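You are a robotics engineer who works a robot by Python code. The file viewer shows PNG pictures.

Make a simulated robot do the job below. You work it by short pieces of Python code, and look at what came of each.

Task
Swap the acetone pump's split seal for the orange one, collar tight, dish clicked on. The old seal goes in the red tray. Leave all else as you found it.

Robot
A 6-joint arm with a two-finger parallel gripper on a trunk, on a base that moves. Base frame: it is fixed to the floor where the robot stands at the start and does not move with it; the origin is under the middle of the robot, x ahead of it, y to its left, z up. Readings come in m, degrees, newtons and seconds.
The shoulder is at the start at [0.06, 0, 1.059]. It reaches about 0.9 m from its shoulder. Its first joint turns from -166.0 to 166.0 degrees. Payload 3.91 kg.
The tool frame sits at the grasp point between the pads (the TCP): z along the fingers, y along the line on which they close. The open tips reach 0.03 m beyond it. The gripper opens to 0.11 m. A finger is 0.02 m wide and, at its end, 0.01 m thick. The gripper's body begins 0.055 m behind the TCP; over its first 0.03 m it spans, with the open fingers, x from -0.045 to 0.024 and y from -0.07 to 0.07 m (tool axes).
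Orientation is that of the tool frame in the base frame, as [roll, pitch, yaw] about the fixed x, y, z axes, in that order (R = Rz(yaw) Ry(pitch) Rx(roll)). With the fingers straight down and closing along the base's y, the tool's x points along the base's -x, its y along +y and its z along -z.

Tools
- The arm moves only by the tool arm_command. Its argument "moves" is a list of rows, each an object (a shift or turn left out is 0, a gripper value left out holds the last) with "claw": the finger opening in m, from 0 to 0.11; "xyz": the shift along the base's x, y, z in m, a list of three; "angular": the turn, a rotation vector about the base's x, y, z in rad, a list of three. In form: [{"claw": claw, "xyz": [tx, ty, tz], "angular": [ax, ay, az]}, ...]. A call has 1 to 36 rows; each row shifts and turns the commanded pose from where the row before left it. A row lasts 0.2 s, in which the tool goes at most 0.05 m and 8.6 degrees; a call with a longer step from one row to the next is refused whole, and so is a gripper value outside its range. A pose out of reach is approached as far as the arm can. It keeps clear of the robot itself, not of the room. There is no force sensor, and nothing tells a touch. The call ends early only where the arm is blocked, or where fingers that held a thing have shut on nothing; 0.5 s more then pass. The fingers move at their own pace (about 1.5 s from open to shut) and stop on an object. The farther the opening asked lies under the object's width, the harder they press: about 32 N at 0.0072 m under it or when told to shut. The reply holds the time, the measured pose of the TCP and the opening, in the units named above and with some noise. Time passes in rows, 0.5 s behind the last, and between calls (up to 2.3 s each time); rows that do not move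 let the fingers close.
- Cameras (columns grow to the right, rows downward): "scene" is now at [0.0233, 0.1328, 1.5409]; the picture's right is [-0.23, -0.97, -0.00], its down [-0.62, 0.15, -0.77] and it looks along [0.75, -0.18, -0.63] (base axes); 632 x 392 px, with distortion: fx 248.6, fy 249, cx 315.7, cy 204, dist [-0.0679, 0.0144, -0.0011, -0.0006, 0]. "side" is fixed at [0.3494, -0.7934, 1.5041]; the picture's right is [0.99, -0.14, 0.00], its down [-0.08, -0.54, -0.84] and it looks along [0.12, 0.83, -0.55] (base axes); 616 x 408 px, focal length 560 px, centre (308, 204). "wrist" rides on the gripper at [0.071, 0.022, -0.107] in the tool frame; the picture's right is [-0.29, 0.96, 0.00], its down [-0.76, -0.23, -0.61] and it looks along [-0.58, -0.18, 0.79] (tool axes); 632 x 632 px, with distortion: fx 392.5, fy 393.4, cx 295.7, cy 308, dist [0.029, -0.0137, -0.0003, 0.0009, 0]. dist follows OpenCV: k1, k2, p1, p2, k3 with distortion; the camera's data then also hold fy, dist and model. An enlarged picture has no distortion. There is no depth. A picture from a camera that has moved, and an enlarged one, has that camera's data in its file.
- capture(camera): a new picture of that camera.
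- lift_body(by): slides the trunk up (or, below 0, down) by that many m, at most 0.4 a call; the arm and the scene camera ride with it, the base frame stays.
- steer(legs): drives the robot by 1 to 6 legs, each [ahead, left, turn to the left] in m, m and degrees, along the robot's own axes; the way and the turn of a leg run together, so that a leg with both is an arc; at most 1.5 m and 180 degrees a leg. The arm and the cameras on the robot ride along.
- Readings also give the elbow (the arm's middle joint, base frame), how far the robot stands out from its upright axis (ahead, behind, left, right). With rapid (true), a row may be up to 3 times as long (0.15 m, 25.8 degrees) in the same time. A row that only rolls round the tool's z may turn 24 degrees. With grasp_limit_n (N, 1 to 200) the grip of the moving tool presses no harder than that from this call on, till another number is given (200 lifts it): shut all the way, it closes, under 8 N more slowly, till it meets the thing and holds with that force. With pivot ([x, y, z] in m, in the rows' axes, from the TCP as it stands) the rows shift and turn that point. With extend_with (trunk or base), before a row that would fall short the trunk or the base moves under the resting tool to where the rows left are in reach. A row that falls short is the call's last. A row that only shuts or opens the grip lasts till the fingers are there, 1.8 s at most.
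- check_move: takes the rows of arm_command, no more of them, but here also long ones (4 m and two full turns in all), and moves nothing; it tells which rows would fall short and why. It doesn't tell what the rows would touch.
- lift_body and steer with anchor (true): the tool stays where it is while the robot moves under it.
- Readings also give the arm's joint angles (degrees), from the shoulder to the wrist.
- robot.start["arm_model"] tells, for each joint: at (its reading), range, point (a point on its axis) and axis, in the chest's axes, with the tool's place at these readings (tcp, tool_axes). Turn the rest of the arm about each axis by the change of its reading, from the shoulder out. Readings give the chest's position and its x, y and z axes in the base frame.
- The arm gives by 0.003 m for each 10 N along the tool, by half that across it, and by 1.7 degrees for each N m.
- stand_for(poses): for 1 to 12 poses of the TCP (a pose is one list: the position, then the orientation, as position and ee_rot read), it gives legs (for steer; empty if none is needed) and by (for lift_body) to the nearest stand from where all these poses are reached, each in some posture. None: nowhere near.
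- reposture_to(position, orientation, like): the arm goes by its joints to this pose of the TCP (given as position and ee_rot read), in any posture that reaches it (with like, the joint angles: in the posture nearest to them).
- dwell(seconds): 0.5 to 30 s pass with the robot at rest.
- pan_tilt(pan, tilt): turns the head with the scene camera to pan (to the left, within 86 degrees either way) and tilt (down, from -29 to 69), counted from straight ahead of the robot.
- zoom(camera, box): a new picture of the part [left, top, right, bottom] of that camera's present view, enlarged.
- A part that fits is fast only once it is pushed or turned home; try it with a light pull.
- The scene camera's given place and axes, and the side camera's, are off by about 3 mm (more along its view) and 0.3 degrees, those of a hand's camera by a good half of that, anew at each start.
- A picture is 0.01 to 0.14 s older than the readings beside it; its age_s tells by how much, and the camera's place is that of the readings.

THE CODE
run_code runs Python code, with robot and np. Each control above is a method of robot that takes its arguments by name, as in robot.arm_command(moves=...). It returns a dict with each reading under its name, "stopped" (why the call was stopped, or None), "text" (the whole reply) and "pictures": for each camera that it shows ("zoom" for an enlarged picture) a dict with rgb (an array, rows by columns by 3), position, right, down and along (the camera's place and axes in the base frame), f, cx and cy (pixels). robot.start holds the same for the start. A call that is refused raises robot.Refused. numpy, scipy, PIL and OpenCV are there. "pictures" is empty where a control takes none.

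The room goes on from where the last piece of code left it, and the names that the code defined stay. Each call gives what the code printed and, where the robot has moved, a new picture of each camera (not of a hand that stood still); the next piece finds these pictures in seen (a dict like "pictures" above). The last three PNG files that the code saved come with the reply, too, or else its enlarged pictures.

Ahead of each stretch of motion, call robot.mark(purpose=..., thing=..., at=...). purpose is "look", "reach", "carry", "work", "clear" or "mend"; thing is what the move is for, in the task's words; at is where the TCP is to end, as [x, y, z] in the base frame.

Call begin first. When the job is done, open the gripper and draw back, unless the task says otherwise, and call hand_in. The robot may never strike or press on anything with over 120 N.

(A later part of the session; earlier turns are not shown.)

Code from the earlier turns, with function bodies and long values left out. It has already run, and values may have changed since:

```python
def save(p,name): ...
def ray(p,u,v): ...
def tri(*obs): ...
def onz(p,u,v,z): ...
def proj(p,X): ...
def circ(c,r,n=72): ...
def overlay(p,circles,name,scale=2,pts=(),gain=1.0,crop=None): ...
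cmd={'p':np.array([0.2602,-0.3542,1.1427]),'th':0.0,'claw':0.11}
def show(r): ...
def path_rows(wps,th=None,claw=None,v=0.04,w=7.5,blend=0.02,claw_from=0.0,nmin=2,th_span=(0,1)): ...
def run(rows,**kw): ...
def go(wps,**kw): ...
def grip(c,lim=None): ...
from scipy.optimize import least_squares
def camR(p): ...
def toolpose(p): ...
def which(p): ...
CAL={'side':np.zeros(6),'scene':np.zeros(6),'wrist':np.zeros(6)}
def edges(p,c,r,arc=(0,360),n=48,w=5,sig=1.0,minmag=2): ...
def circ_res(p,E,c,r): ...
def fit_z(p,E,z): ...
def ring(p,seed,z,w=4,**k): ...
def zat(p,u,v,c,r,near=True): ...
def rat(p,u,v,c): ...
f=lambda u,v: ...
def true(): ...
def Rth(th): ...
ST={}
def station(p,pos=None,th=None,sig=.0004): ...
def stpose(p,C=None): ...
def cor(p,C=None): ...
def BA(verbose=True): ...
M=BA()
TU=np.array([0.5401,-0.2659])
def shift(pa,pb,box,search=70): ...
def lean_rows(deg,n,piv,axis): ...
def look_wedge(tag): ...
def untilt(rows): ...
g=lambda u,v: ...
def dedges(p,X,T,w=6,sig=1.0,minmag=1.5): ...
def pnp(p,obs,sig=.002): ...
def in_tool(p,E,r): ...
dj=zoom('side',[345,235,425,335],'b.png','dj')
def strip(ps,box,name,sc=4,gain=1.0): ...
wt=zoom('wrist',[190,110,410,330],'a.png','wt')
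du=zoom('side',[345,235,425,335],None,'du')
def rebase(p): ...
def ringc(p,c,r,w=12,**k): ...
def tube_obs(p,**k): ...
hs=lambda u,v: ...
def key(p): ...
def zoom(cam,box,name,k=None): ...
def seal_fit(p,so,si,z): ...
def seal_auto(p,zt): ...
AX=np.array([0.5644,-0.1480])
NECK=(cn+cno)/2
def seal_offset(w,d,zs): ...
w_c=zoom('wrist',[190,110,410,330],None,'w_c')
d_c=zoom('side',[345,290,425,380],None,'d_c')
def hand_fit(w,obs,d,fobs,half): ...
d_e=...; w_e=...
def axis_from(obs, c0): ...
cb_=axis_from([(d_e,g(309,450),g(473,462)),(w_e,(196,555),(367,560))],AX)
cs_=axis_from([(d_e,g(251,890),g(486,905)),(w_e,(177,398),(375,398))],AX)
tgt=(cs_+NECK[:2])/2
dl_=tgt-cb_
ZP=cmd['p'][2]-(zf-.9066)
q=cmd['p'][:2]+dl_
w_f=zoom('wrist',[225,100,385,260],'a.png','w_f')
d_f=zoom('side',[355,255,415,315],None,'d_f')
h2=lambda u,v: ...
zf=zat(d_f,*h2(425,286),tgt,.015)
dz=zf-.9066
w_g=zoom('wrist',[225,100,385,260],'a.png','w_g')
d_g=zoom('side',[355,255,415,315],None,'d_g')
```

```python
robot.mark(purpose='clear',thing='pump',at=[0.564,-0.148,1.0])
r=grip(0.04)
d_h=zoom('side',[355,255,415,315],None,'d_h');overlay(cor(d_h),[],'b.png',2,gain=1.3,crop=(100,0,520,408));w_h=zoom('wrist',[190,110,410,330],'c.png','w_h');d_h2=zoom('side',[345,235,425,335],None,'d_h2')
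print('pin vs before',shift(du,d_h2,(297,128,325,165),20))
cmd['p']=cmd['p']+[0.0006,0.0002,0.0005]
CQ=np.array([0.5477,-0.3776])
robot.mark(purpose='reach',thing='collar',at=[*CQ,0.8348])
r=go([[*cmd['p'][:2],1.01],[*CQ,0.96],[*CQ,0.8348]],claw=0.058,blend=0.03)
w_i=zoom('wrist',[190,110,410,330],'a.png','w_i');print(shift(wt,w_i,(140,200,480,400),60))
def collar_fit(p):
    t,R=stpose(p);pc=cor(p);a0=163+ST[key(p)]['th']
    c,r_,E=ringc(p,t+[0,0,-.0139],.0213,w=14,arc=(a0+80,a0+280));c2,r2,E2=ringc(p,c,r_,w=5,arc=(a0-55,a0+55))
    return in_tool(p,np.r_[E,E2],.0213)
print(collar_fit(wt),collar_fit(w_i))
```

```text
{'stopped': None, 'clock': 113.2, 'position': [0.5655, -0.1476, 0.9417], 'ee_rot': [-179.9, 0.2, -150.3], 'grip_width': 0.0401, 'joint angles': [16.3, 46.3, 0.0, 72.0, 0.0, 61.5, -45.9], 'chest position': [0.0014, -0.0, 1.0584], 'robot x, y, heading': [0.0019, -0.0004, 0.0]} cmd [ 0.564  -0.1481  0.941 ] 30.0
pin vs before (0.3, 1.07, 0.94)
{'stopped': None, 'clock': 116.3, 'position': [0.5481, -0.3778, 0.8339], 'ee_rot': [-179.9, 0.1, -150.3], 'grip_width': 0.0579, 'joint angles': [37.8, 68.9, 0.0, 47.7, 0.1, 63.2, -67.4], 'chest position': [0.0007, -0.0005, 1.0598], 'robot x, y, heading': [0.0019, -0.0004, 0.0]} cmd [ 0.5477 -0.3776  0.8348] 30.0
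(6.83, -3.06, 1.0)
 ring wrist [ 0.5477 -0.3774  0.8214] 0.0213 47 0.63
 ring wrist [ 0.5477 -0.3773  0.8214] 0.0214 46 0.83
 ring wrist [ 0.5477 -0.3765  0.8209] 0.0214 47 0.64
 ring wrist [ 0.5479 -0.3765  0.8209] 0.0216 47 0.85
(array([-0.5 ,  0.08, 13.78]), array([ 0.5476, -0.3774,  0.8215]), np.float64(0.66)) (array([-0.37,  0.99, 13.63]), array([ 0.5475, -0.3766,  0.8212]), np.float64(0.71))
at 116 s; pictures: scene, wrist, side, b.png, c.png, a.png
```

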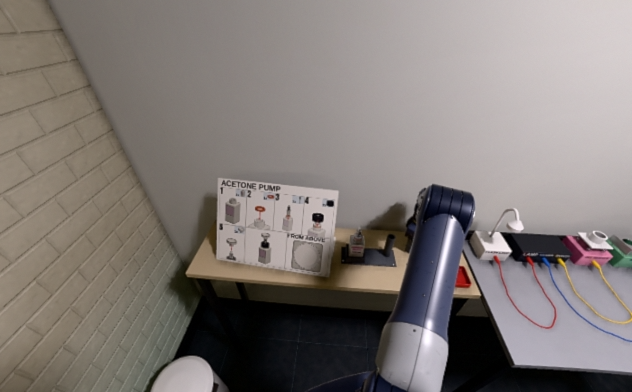

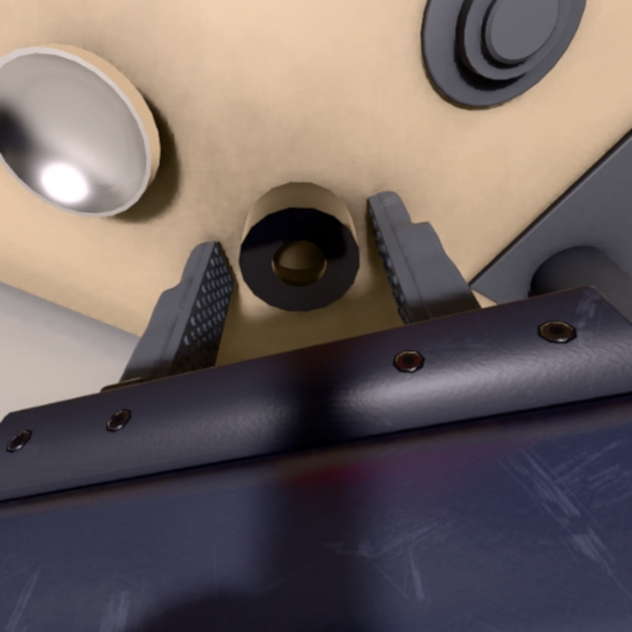

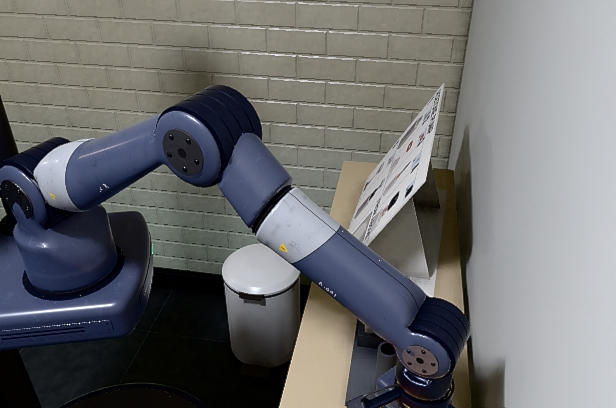

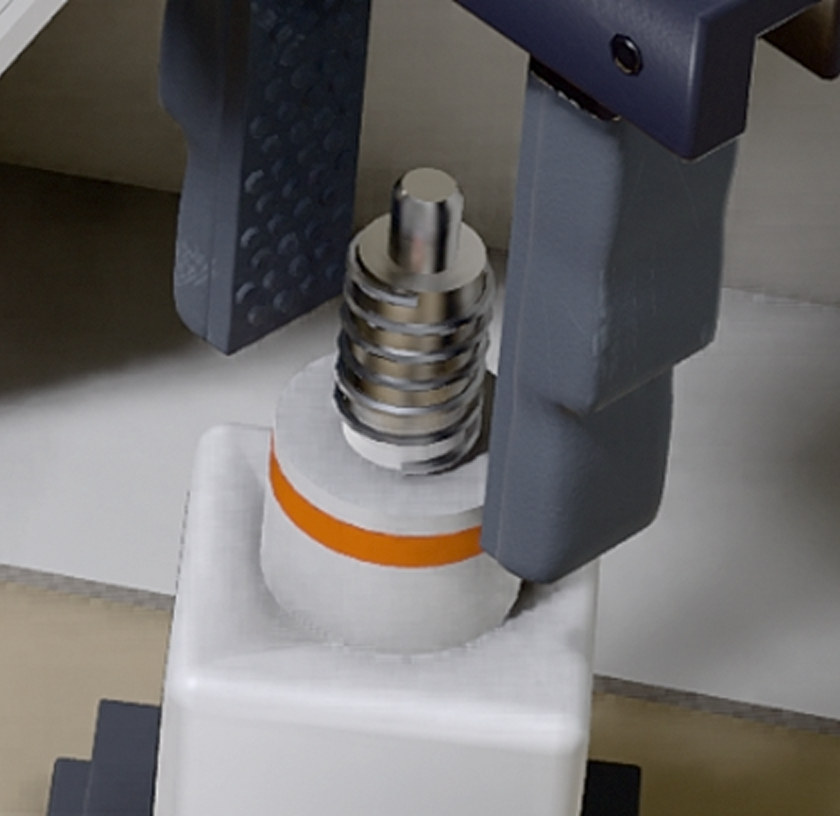

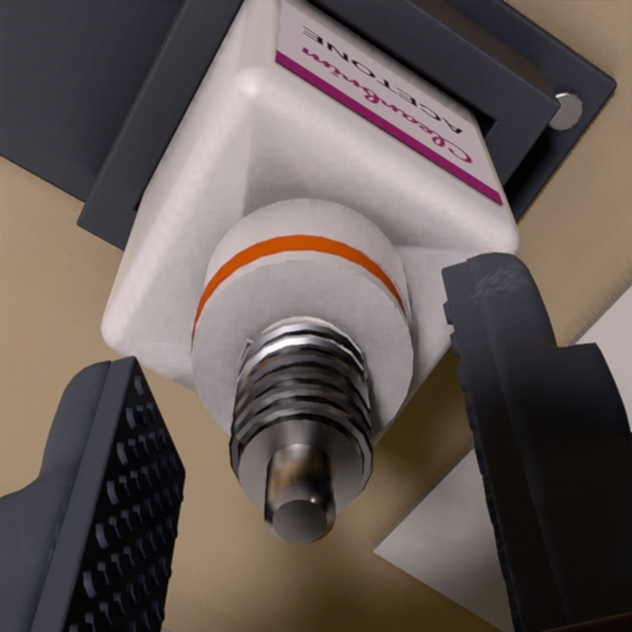

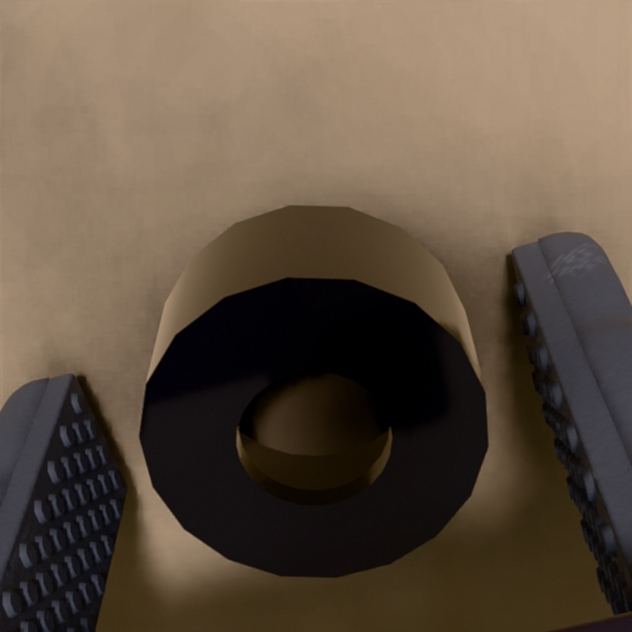

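```python
r=grip(0.0)
robot.mark(purpose='carry',thing='collar',at=[*AX,0.934])
r=go([[*CQ,0.985],[0.5643,-0.1482,1.012],[0.5643,-0.1482,0.966]],th=148,th_span=(0.15,0.9),blend=0.028,v=0.035,w=8.3)
w_j=zoom('wrist',[190,110,410,330],None,'w_j');overlay(w_j,[],'a.png',2,gain=1.5);d_j=zoom('side',[345,235,425,335],None,'d_j');overlay(cor(d_j),[],'b.png',3,gain=1.6,crop=(180,0,440,400),pts=[[*AX,z] for z in(.93,.95)])
print(collar_fit(w_j))
```

```text
{'stopped': None, 'clock': 117.3, 'position': [0.5481, -0.3782, 0.8342], 'ee_rot': [-179.9, 0.1, -150.5], 'grip_width': 0.0416, 'joint angles': [37.8, 69.0, 0.0, 47.6, 0.0, 63.3, -67.4], 'chest position': [0.0007, -0.0004, 1.0599], 'robot x, y, heading': [0.0019, -0.0004, 0.0]} cmd [ 0.5477 -0.3776  0.8348] 30.0
{'stopped': None, 'clock': 122.2, 'position': [0.5657, -0.1505, 0.9668], 'ee_rot': [-179.7, 0.3, -32.3], 'grip_width': 0.0416, 'joint angles': [16.6, 44.5, 0.0, 70.2, 0.3, 65.5, -164.4], 'chest position': [0.0017, -0.0012, 1.059], 'robot x, y, heading': [0.0019, -0.0004, 0.0]} cmd [ 0.5643 -0.1482  0.966 ] 148.0
 ring wrist [ 0.5638 -0.1477  0.9521] 0.0213 40 0.63
 ring wrist [ 0.5636 -0.1475  0.9521] 0.0215 41 0.82
(array([-0.74, -0.15, 13.99]), array([ 0.5637, -0.1477,  0.952 ]), np.float64(0.72))
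at 122 s; pictures: scene, wrist, side, a.png, b.png
```

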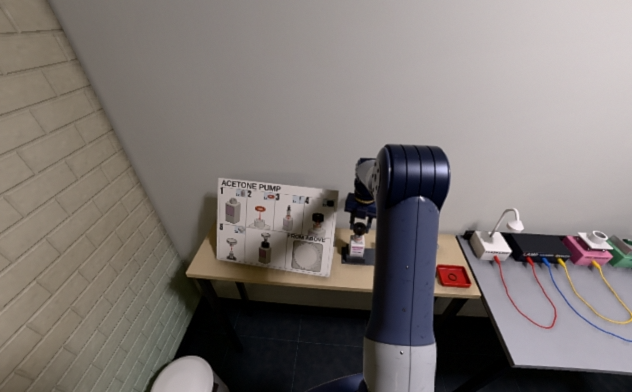

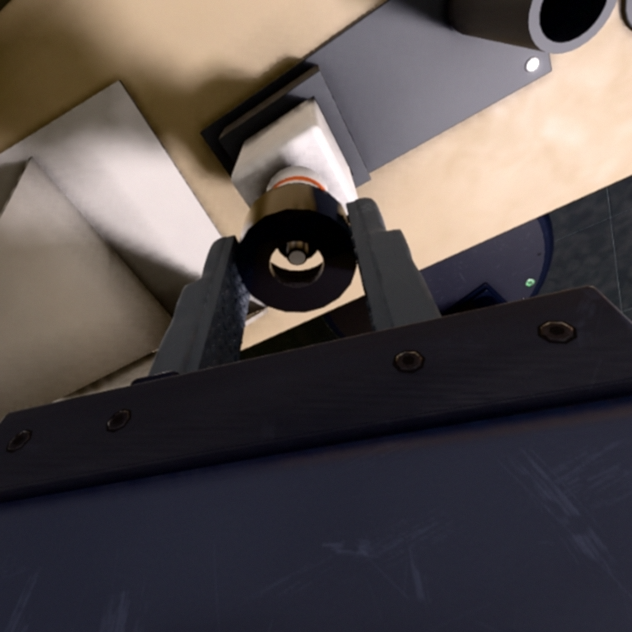

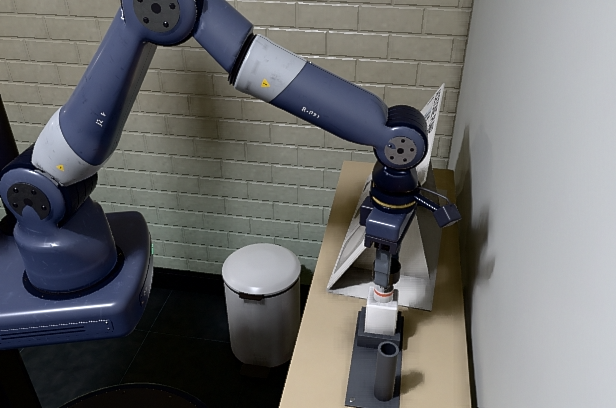

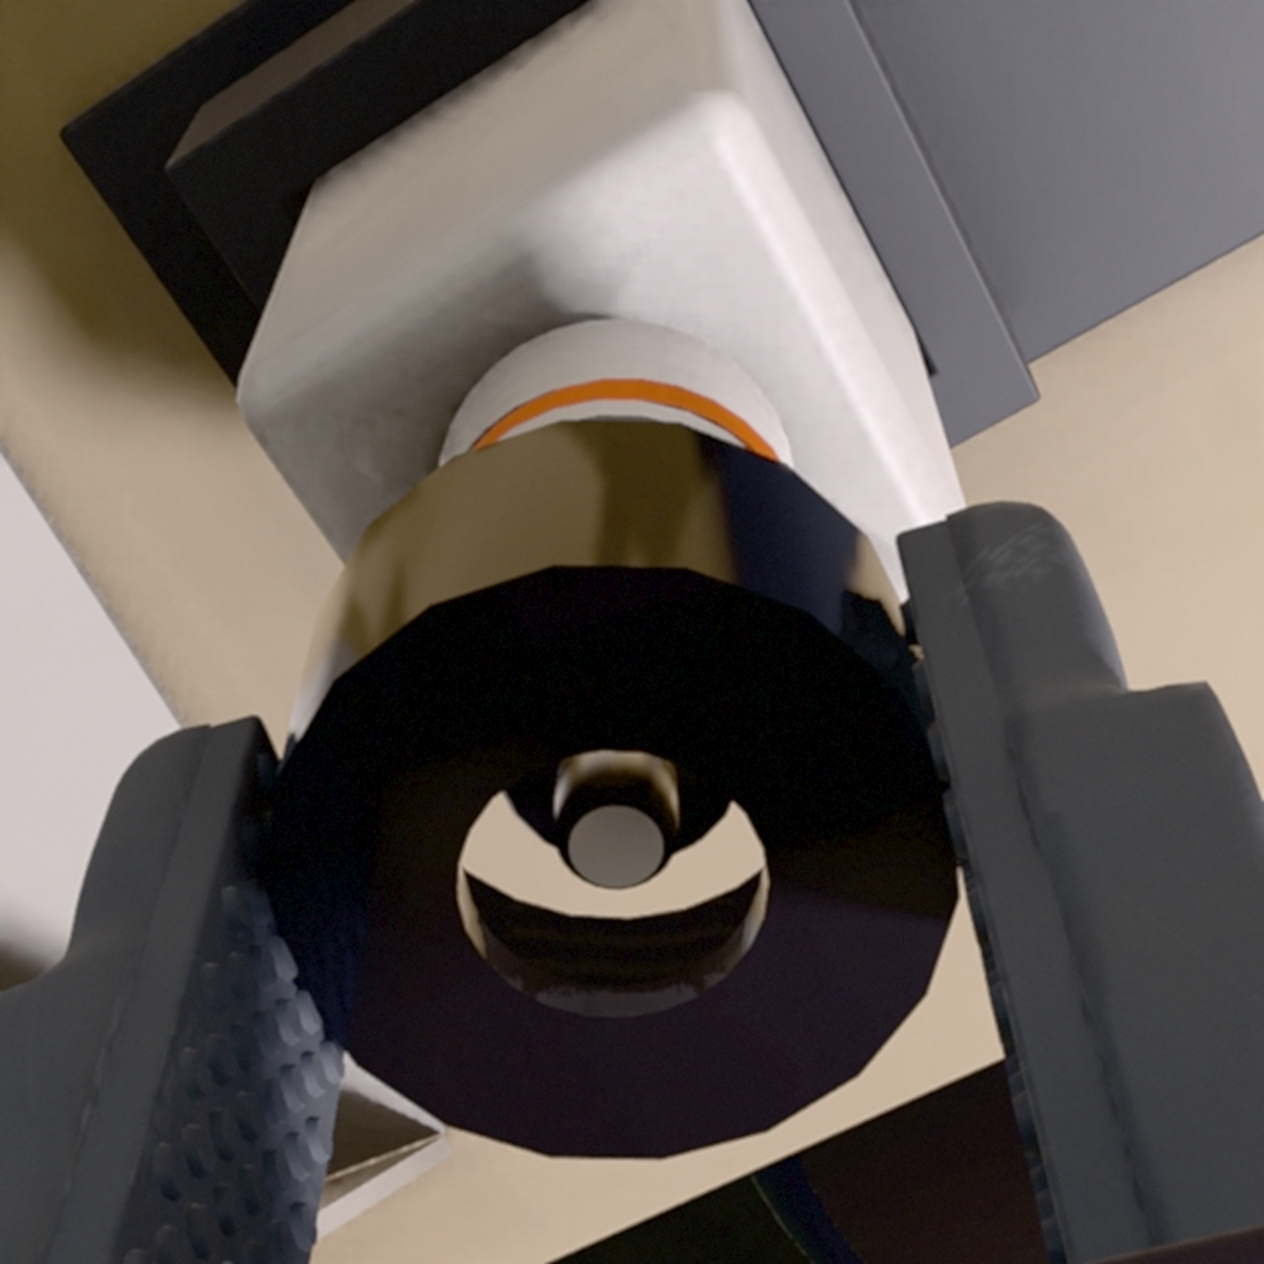

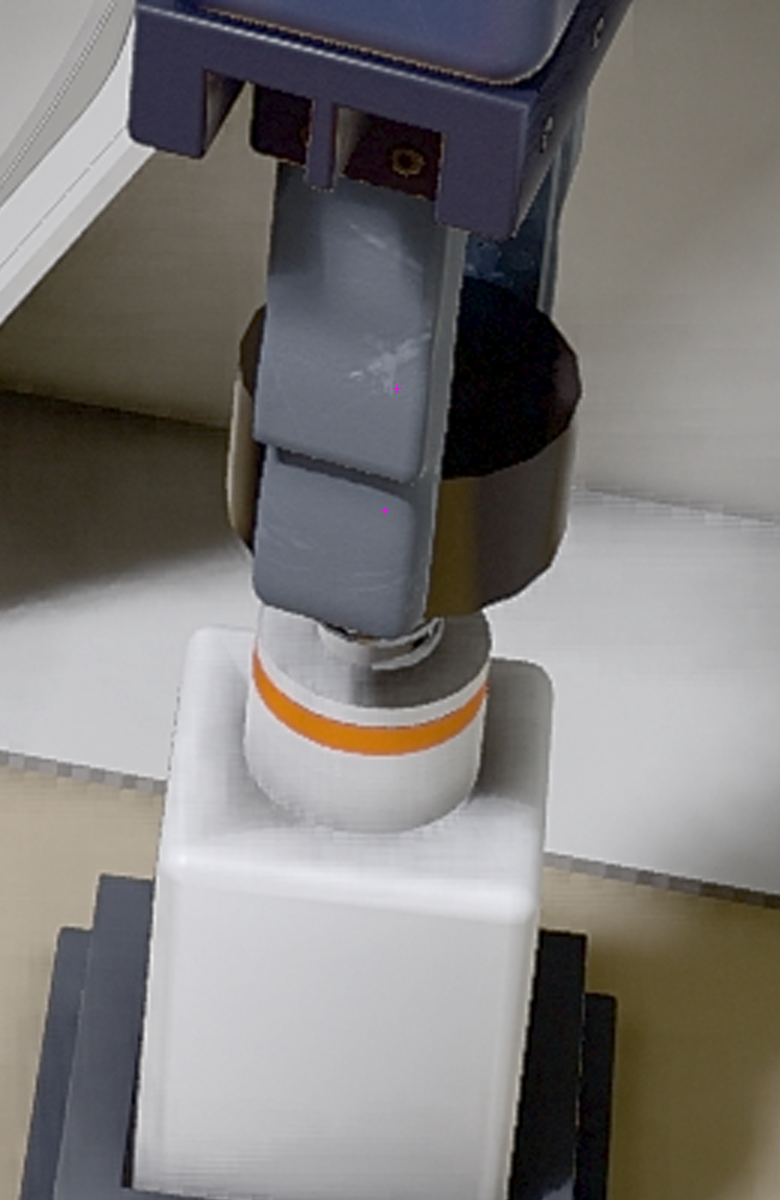

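```python
PIN=tri((cor(d_h),*h2(428,185)),(cor(d_h),*h2(428,185.01)))[0]
PIN=onz(cor(d_h),*h2(428,185),.9464);print('pin',PIN)
def collar_offset(w,d,pin_uv,L,Rr,topuv=None):
    cf=collar_fit(w)[1]
    def res(q):
        c=cf+q;o=list((proj(cor(w),PIN-q)[0]-pin_uv)/2)
        o+=[(rat2(d,*L,c)+rat2(d,*Rr,c))/2/.0003]
        if topuv: o+=list(circ_res(cor(d),np.array(topuv),c,.0213)/2)
        return o
    s=least_squares(res,np.zeros(3),x_scale=1e-3);print('hand err',(s.x*1e3).round(2),'collar top',(cf+s.x).round(4),s.fun.round(2));return cf+s.x,s.x
def rat2(p,u,v,c):
    o,d=ray(cor(p),u,v);e=o[:2]-c[:2];return (d[0]*e[1]-d[1]*e[0])/np.linalg.norm(d[:2])
cc_,he=collar_offset(w_j,d_j,(307.7,423),g(233,430),g(576,440),[g(460,477),g(540,455),g(540,297)])
cmd['p']=cmd['p']+he;tg=(PIN[:2]+NECK[:2])/2;dl_=tg-cc_[:2];print(dl_)
q=cmd['p'][:2]+dl_*0.85
r=go([[*q,cmd['p'][2]-0.006],[*q,cmd['p'][2]-0.012]],v=0.005)
w_k=zoom('wrist',[190,110,410,330],None,'w_k');overlay(w_k,[],'a.png',2,gain=1.5);d_k=zoom('side',[345,235,425,335],None,'d_k');overlay(cor(d_k),[],'b.png',3,gain=1.6,crop=(180,0,440,400),pts=[[*AX,z] for z in(.92,.94)])
```

```text
pin [ 0.5644 -0.1484  0.9464]
 ring wrist [ 0.5638 -0.1477  0.9521] 0.0213 40 0.63
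 ring wrist [ 0.5636 -0.1475  0.9521] 0.0215 41 0.82
hand err [ 1.9  -1.81  2.53] collar top [ 0.5656 -0.1495  0.9545] [-0.03 -0.17  0.61 -0.21 -0.72 -1.28]
[-0.00129253  0.00133758]
{'stopped': None, 'clock': 123.2, 'position': [0.5636, -0.148, 0.9542], 'ee_rot': [-179.7, 0.3, -32.3], 'grip_width': 0.0416, 'joint angles': [16.5, 45.2, 0.0, 71.4, 0.3, 63.6, -164.3], 'chest position': [0.0017, -0.0012, 1.059], 'robot x, y, heading': [0.0019, -0.0004, 0.0]} cmd [ 0.5651 -0.1489  0.9565] 148.0
at 123 s; pictures: scene, wrist, side, a.png, b.png
```

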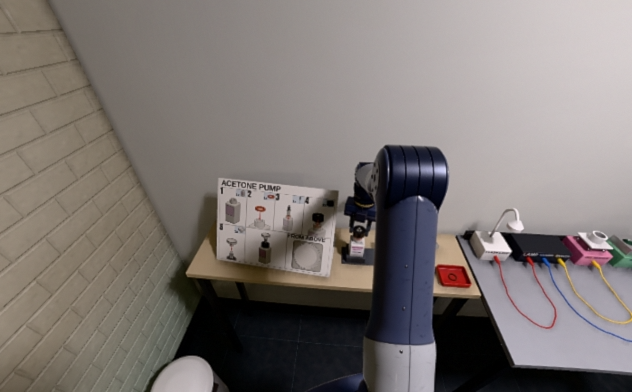

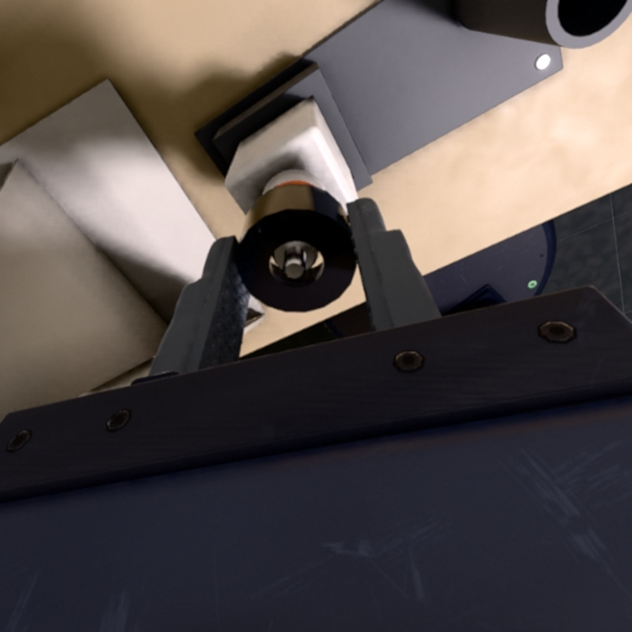

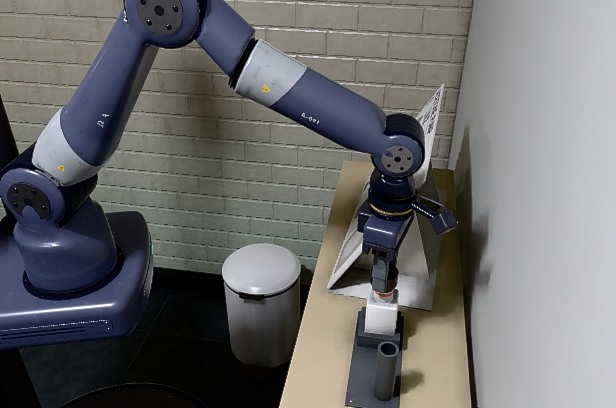

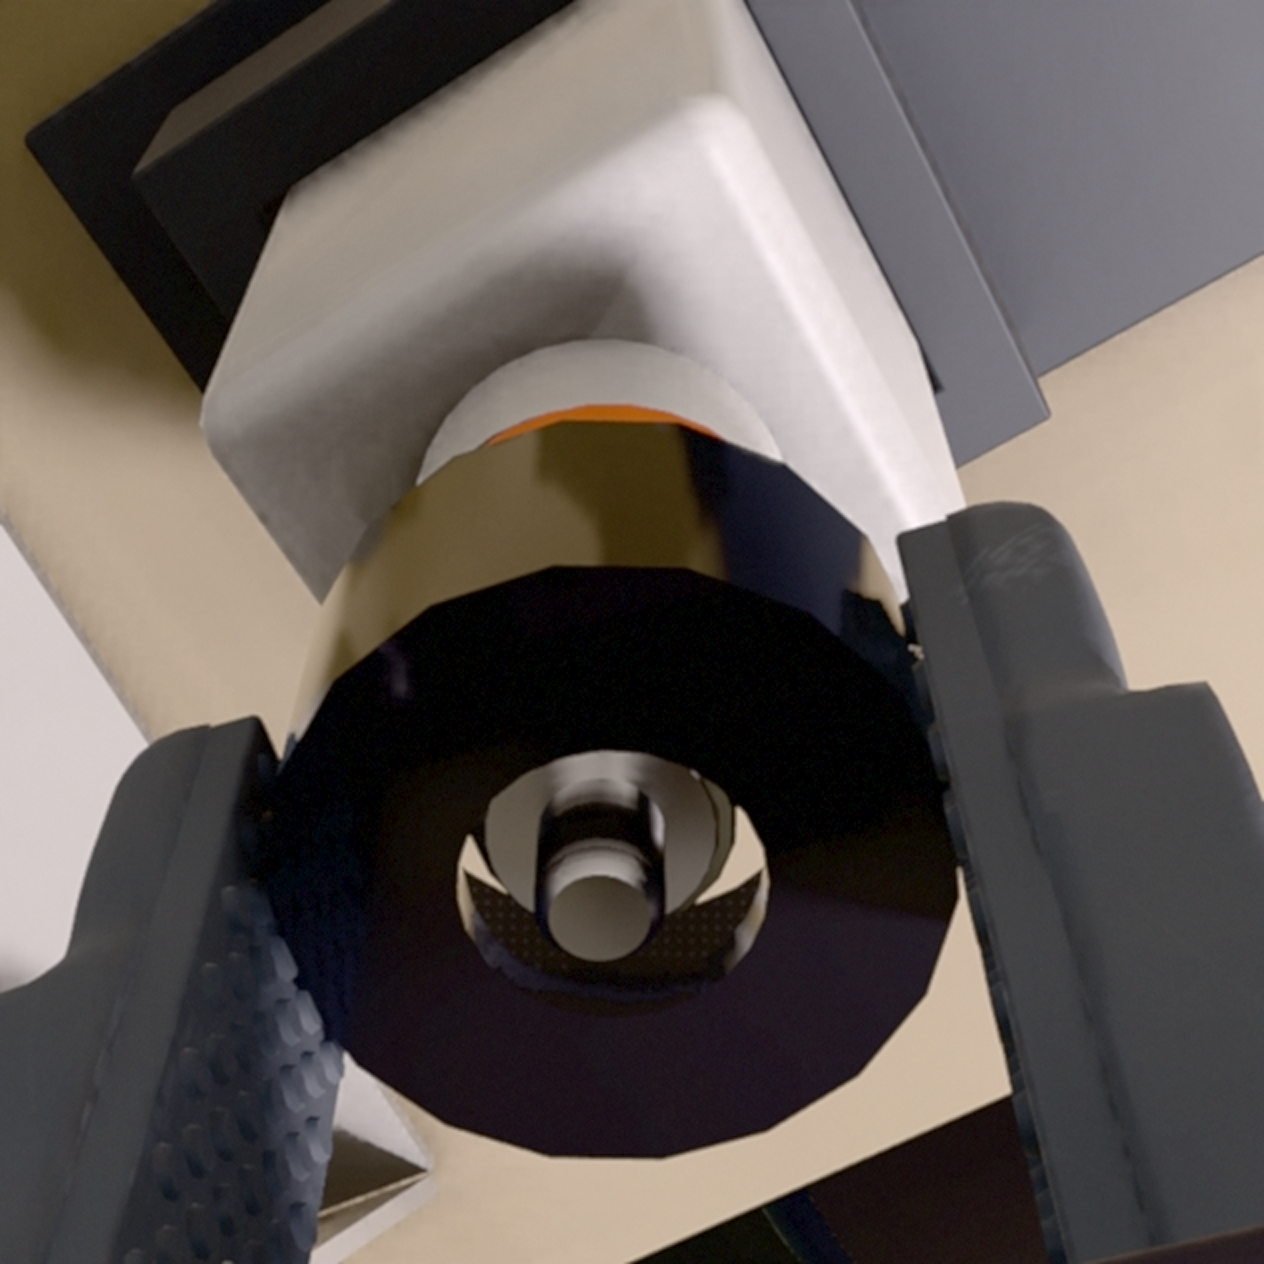

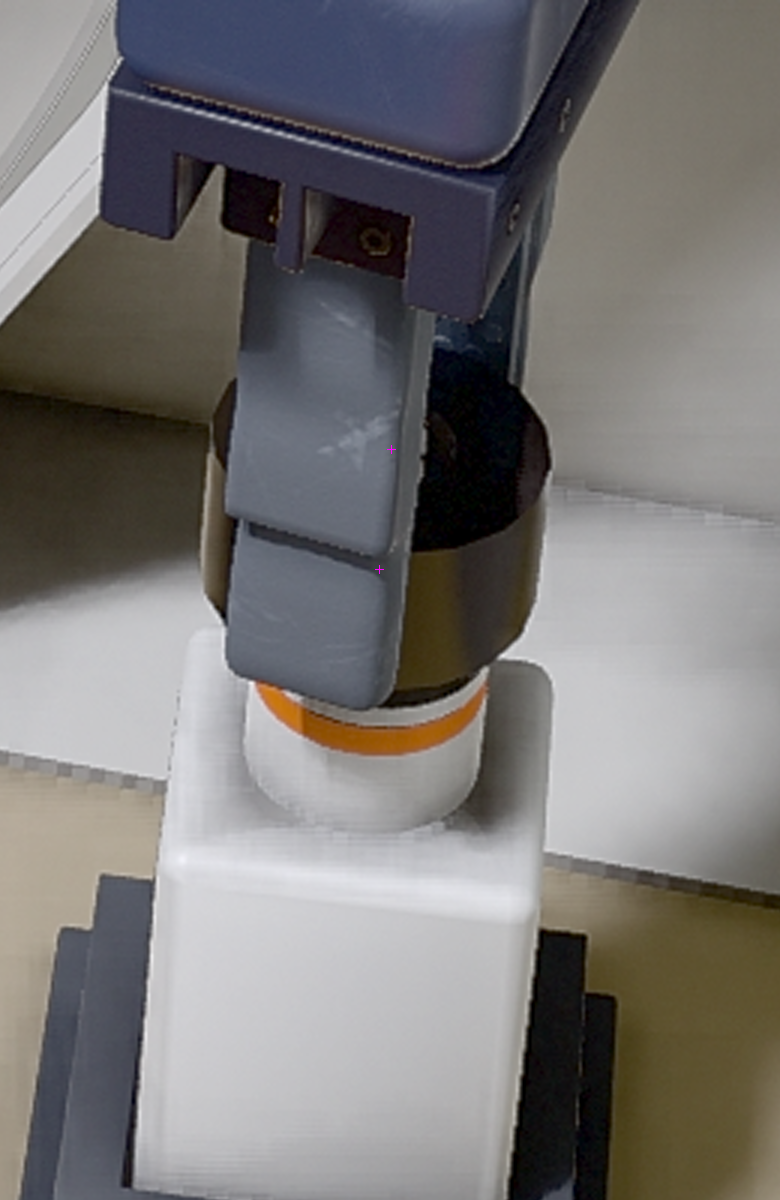

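```python
cc_,he=collar_offset(w_k,d_k,(299.3,458.7),g(205,505),g(547,515),[g(430,551),g(510,530),g(512,374)])
cmd['p']=cmd['p']+he;dl_=tg-cc_[:2];print(dl_)
q=cmd['p'][:2]+dl_*0.7
zt=cmd['p'][2]-(cc_[2]-0.9192)
r=go([[*q,cmd['p'][2]-0.003],[*q,zt]],v=0.005)
w_l=zoom('wrist',[190,110,410,330],None,'w_l');overlay(w_l,[],'a.png',2,gain=1.5);d_l=zoom('side',[345,235,425,335],None,'d_l');overlay(cor(d_l),[],'b.png',3,gain=1.6,crop=(180,0,440,400),pts=[[*AX,z] for z in(.90,.92)])
print(shift(w_k,w_l,(200,270,420,320),20))
```

```text
ring wrist [ 0.5646 -0.1484  0.9426] 0.0213 40 0.58
 ring wrist [ 0.5644 -0.1482  0.9426] 0.0215 42 0.81
hand err [-1.31  0.09 -0.77] collar top [ 0.5632 -0.1483  0.9417] [-0.02 -0.11  0.52 -0.03 -0.77 -1.05]
[0.00112455 0.00013235]
{'stopped': None, 'clock': 124.8, 'position': [0.564, -0.1475, 0.9327], 'ee_rot': [-179.7, 0.2, -32.3], 'grip_width': 0.0416, 'joint angles': [16.4, 47.2, 0.0, 72.1, 0.3, 60.8, -164.2], 'chest position': [0.0016, -0.0012, 1.0591], 'robot x, y, heading': [0.0019, -0.0004, 0.0]} cmd [ 0.5646 -0.1487  0.9332] 148.0
(11.84, -8.0, 0.58)
at 125 s; pictures: scene, wrist, side, a.png, b.png
```

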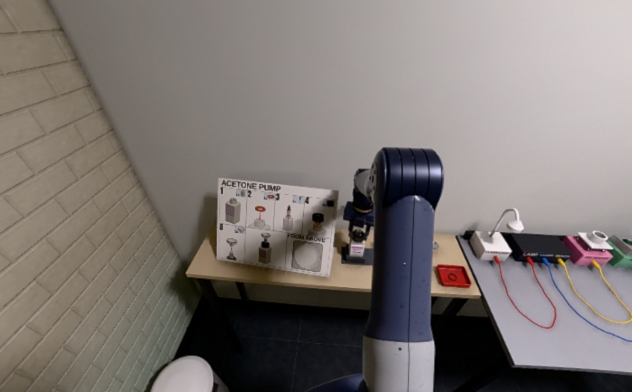

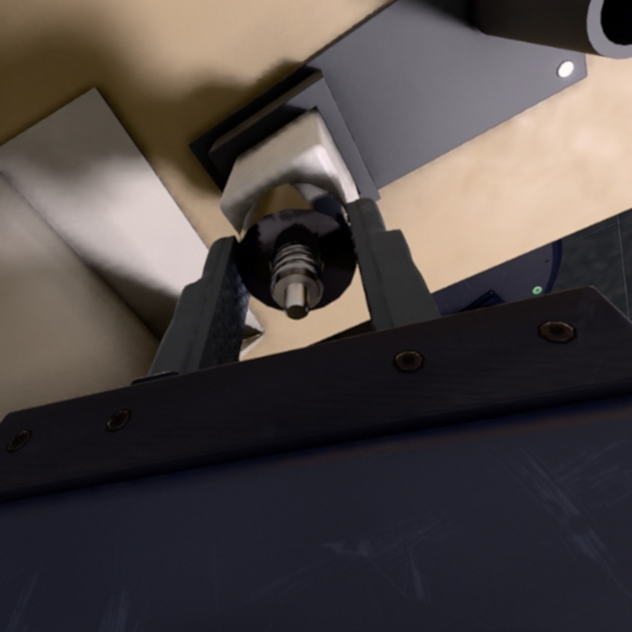

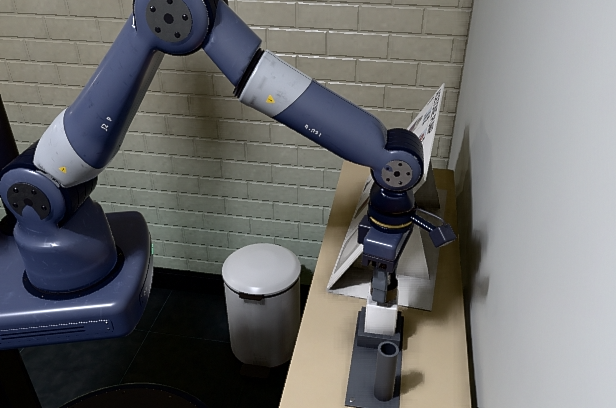

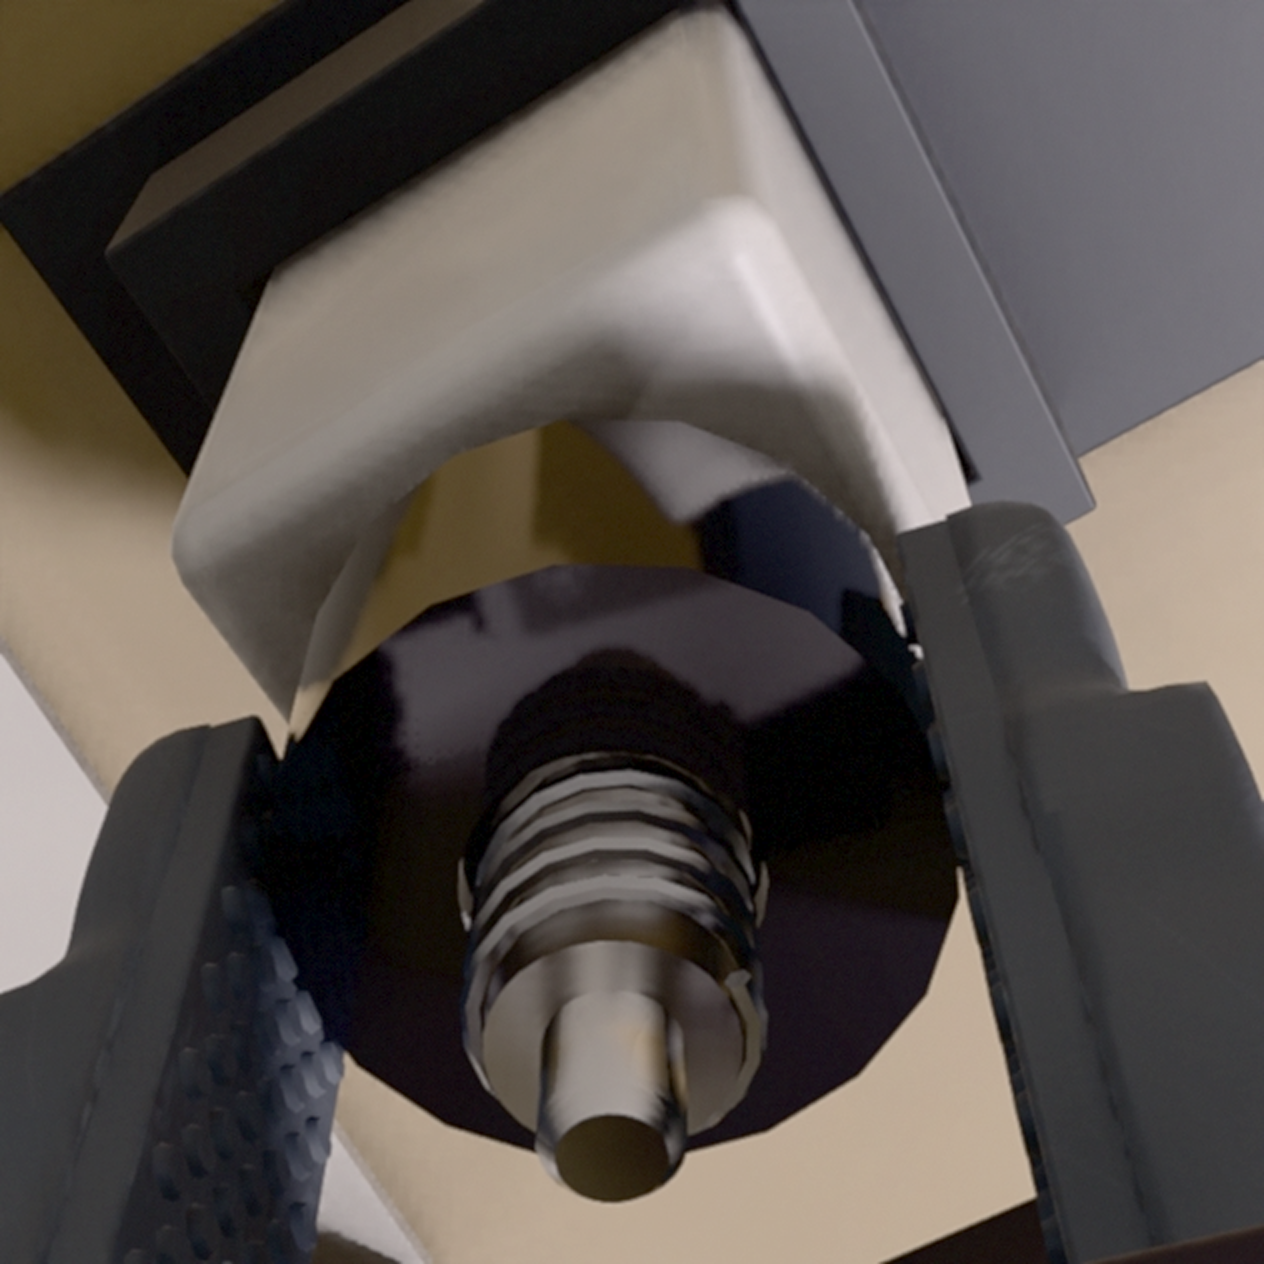

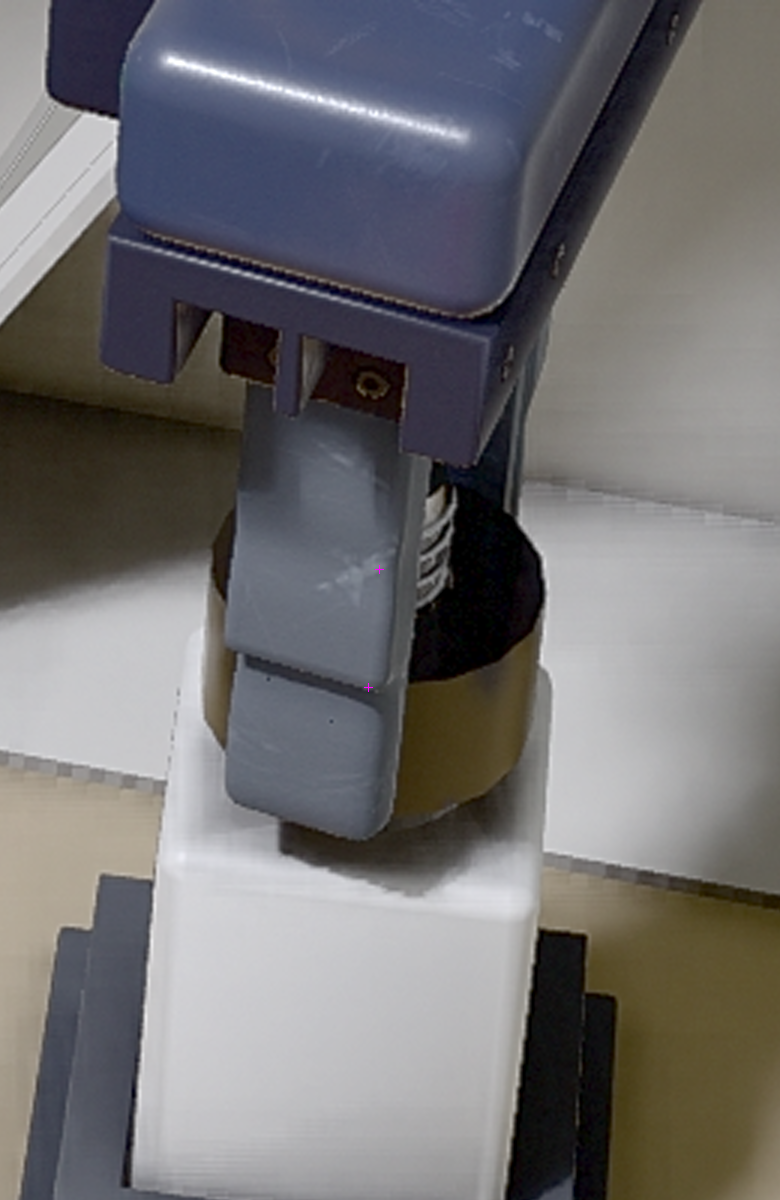

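```python
robot.mark(purpose='work',thing='collar',at=[*AX,0.926])
def look_collar(tag):
    w=zoom('wrist',[190,120,410,340],None,'wC'+tag);d=zoom('side',[345,235,425,335],None,'dC'+tag);return w,d
r=go([cmd['p']+[-0.0002,0.0002,-0.0022]],th=-65,w=16)
wa,da=look_collar('1');overlay(wa,[],'a.png',1,gain=1.6);overlay(da,[],'b.png',2,gain=1.6,crop=(150,0,450,400))
strip([dj,da],(220,120,375,320),'c.png',3,gain=1.6)
```

```text
{'stopped': None, 'clock': 128.5, 'position': [0.5653, -0.1467, 0.9303], 'ee_rot': [-179.6, -0.2, 114.6], 'grip_width': 0.0416, 'joint angles': [16.2, 47.5, 0.0, 72.0, -0.2, 60.9, 49.3], 'chest position': [0.0014, -0.0012, 1.059], 'robot x, y, heading': [0.0019, -0.0004, 0.0]} cmd [ 0.5644 -0.1485  0.931 ] -65.0
at 128 s; pictures: scene, wrist, side, a.png, b.png, c.png
```

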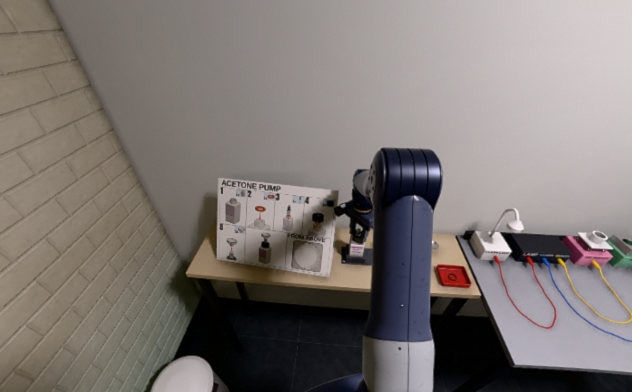

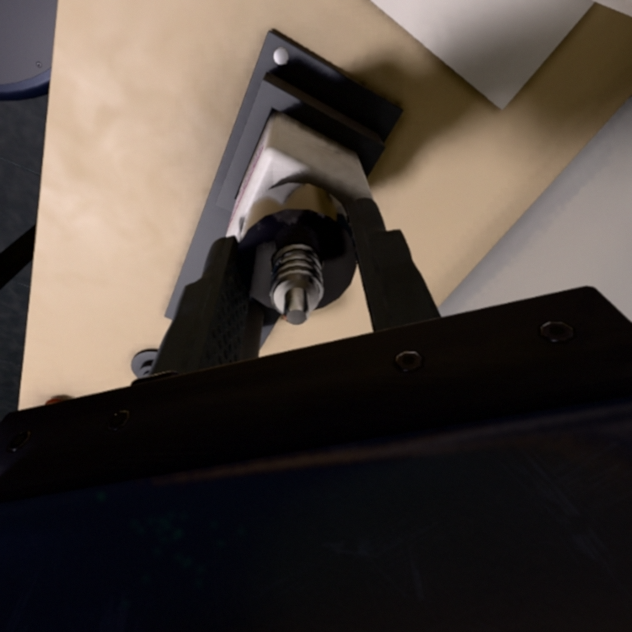

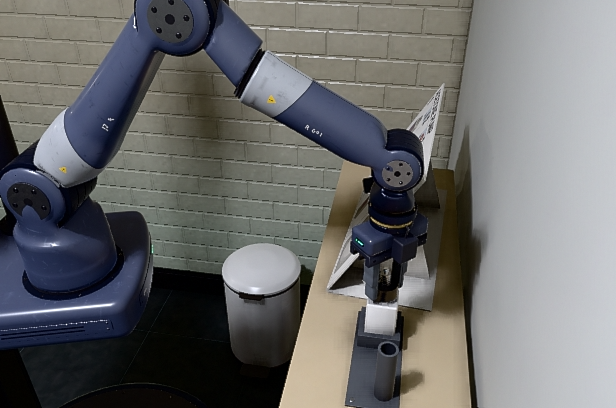

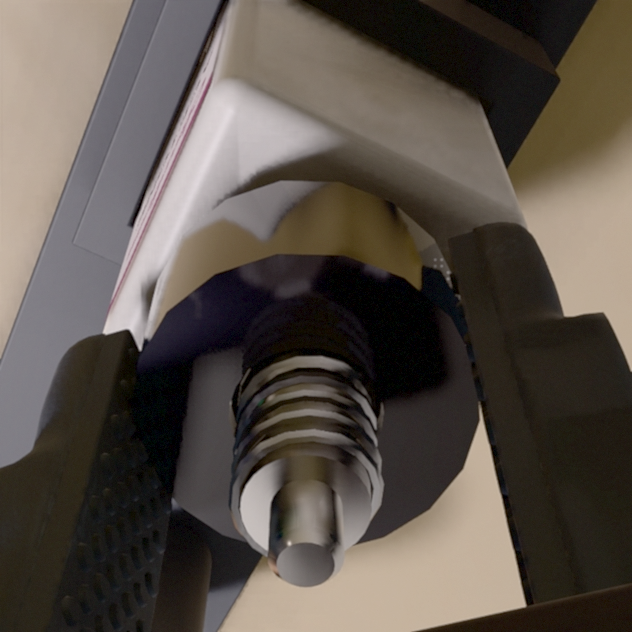

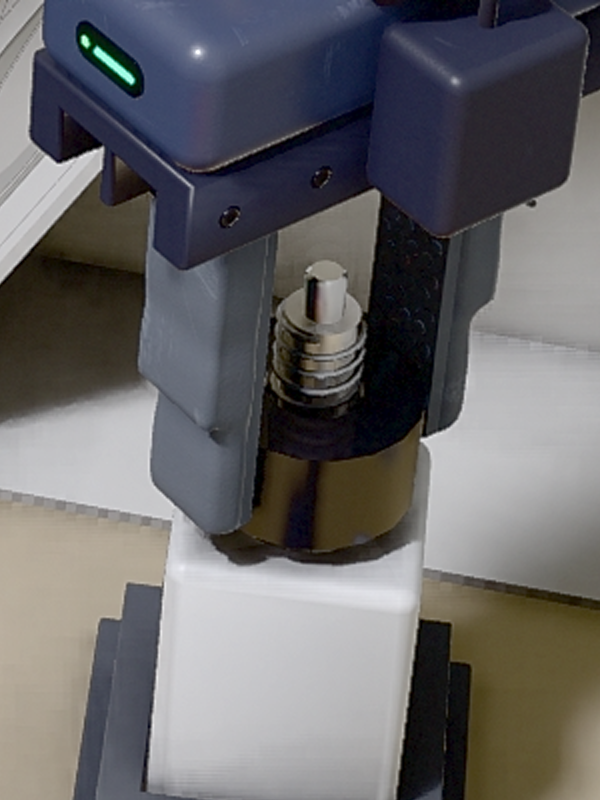

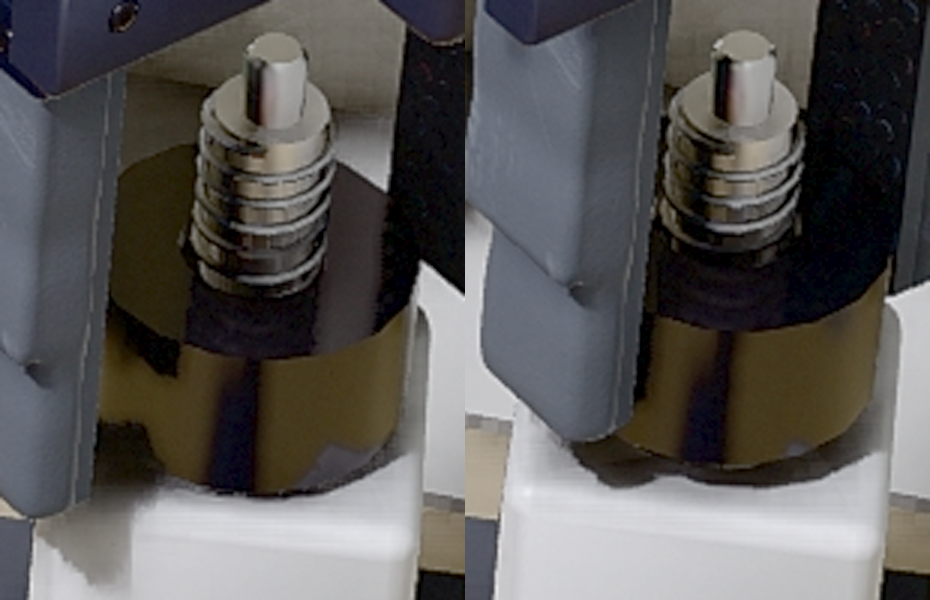

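```python
r=grip(0.054)
wb_,db_=look_collar('1o')
r=run(path_rows([cmd['p']],th=148,w=22)+[{'claw':0.0}])
w2a,d2a=look_collar('2a')
r=go([cmd['p']+[0,0,-0.002]],th=-65,w=18)
w2b,d2b=look_collar('2b');overlay(w2b,[],'a.png',1,gain=1.6);overlay(w2a,[],'b.png',1,gain=1.6)
strip([dj,db_,d2b],(220,120,375,320),'c.png',3,gain=1.6)
```

```text
{'stopped': None, 'clock': 129.2, 'position': [0.5656, -0.1467, 0.9301], 'ee_rot': [-179.8, 0.2, 114.4], 'grip_width': 0.0538, 'joint angles': [16.2, 47.4, 0.0, 72.4, -0.2, 60.1, 49.4], 'chest position': [0.0018, -0.0012, 1.059], 'robot x, y, heading': [0.0019, -0.0004, 0.0]} cmd [ 0.5644 -0.1485  0.931 ] -65.0
{'stopped': None, 'clock': 132.9, 'position': [0.5653, -0.146, 0.9293], 'ee_rot': [179.8, 0.0, -32.1], 'grip_width': 0.0412, 'joint angles': [16.2, 47.6, 0.0, 72.2, -0.2, 60.4, -163.9], 'chest position': [0.0018, -0.0013, 1.059], 'robot x, y, heading': [0.0019, -0.0004, 0.0]} cmd [ 0.5644 -0.1485  0.931 ] 148.0
{'stopped': None, 'clock': 136.4, 'position': [0.5654, -0.1477, 0.9272], 'ee_rot': [-179.5, 0.2, 114.8], 'grip_width': 0.0412, 'joint angles': [16.1, 47.9, 0.0, 72.0, -0.4, 60.4, 49.3], 'chest position': [0.0015, -0.0012, 1.059], 'robot x, y, heading': [0.0019, -0.0004, 0.0]} cmd [ 0.5644 -0.1485  0.929 ] -65.0
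at 136 s; pictures: scene, wrist, side, a.png, b.png, c.png
```

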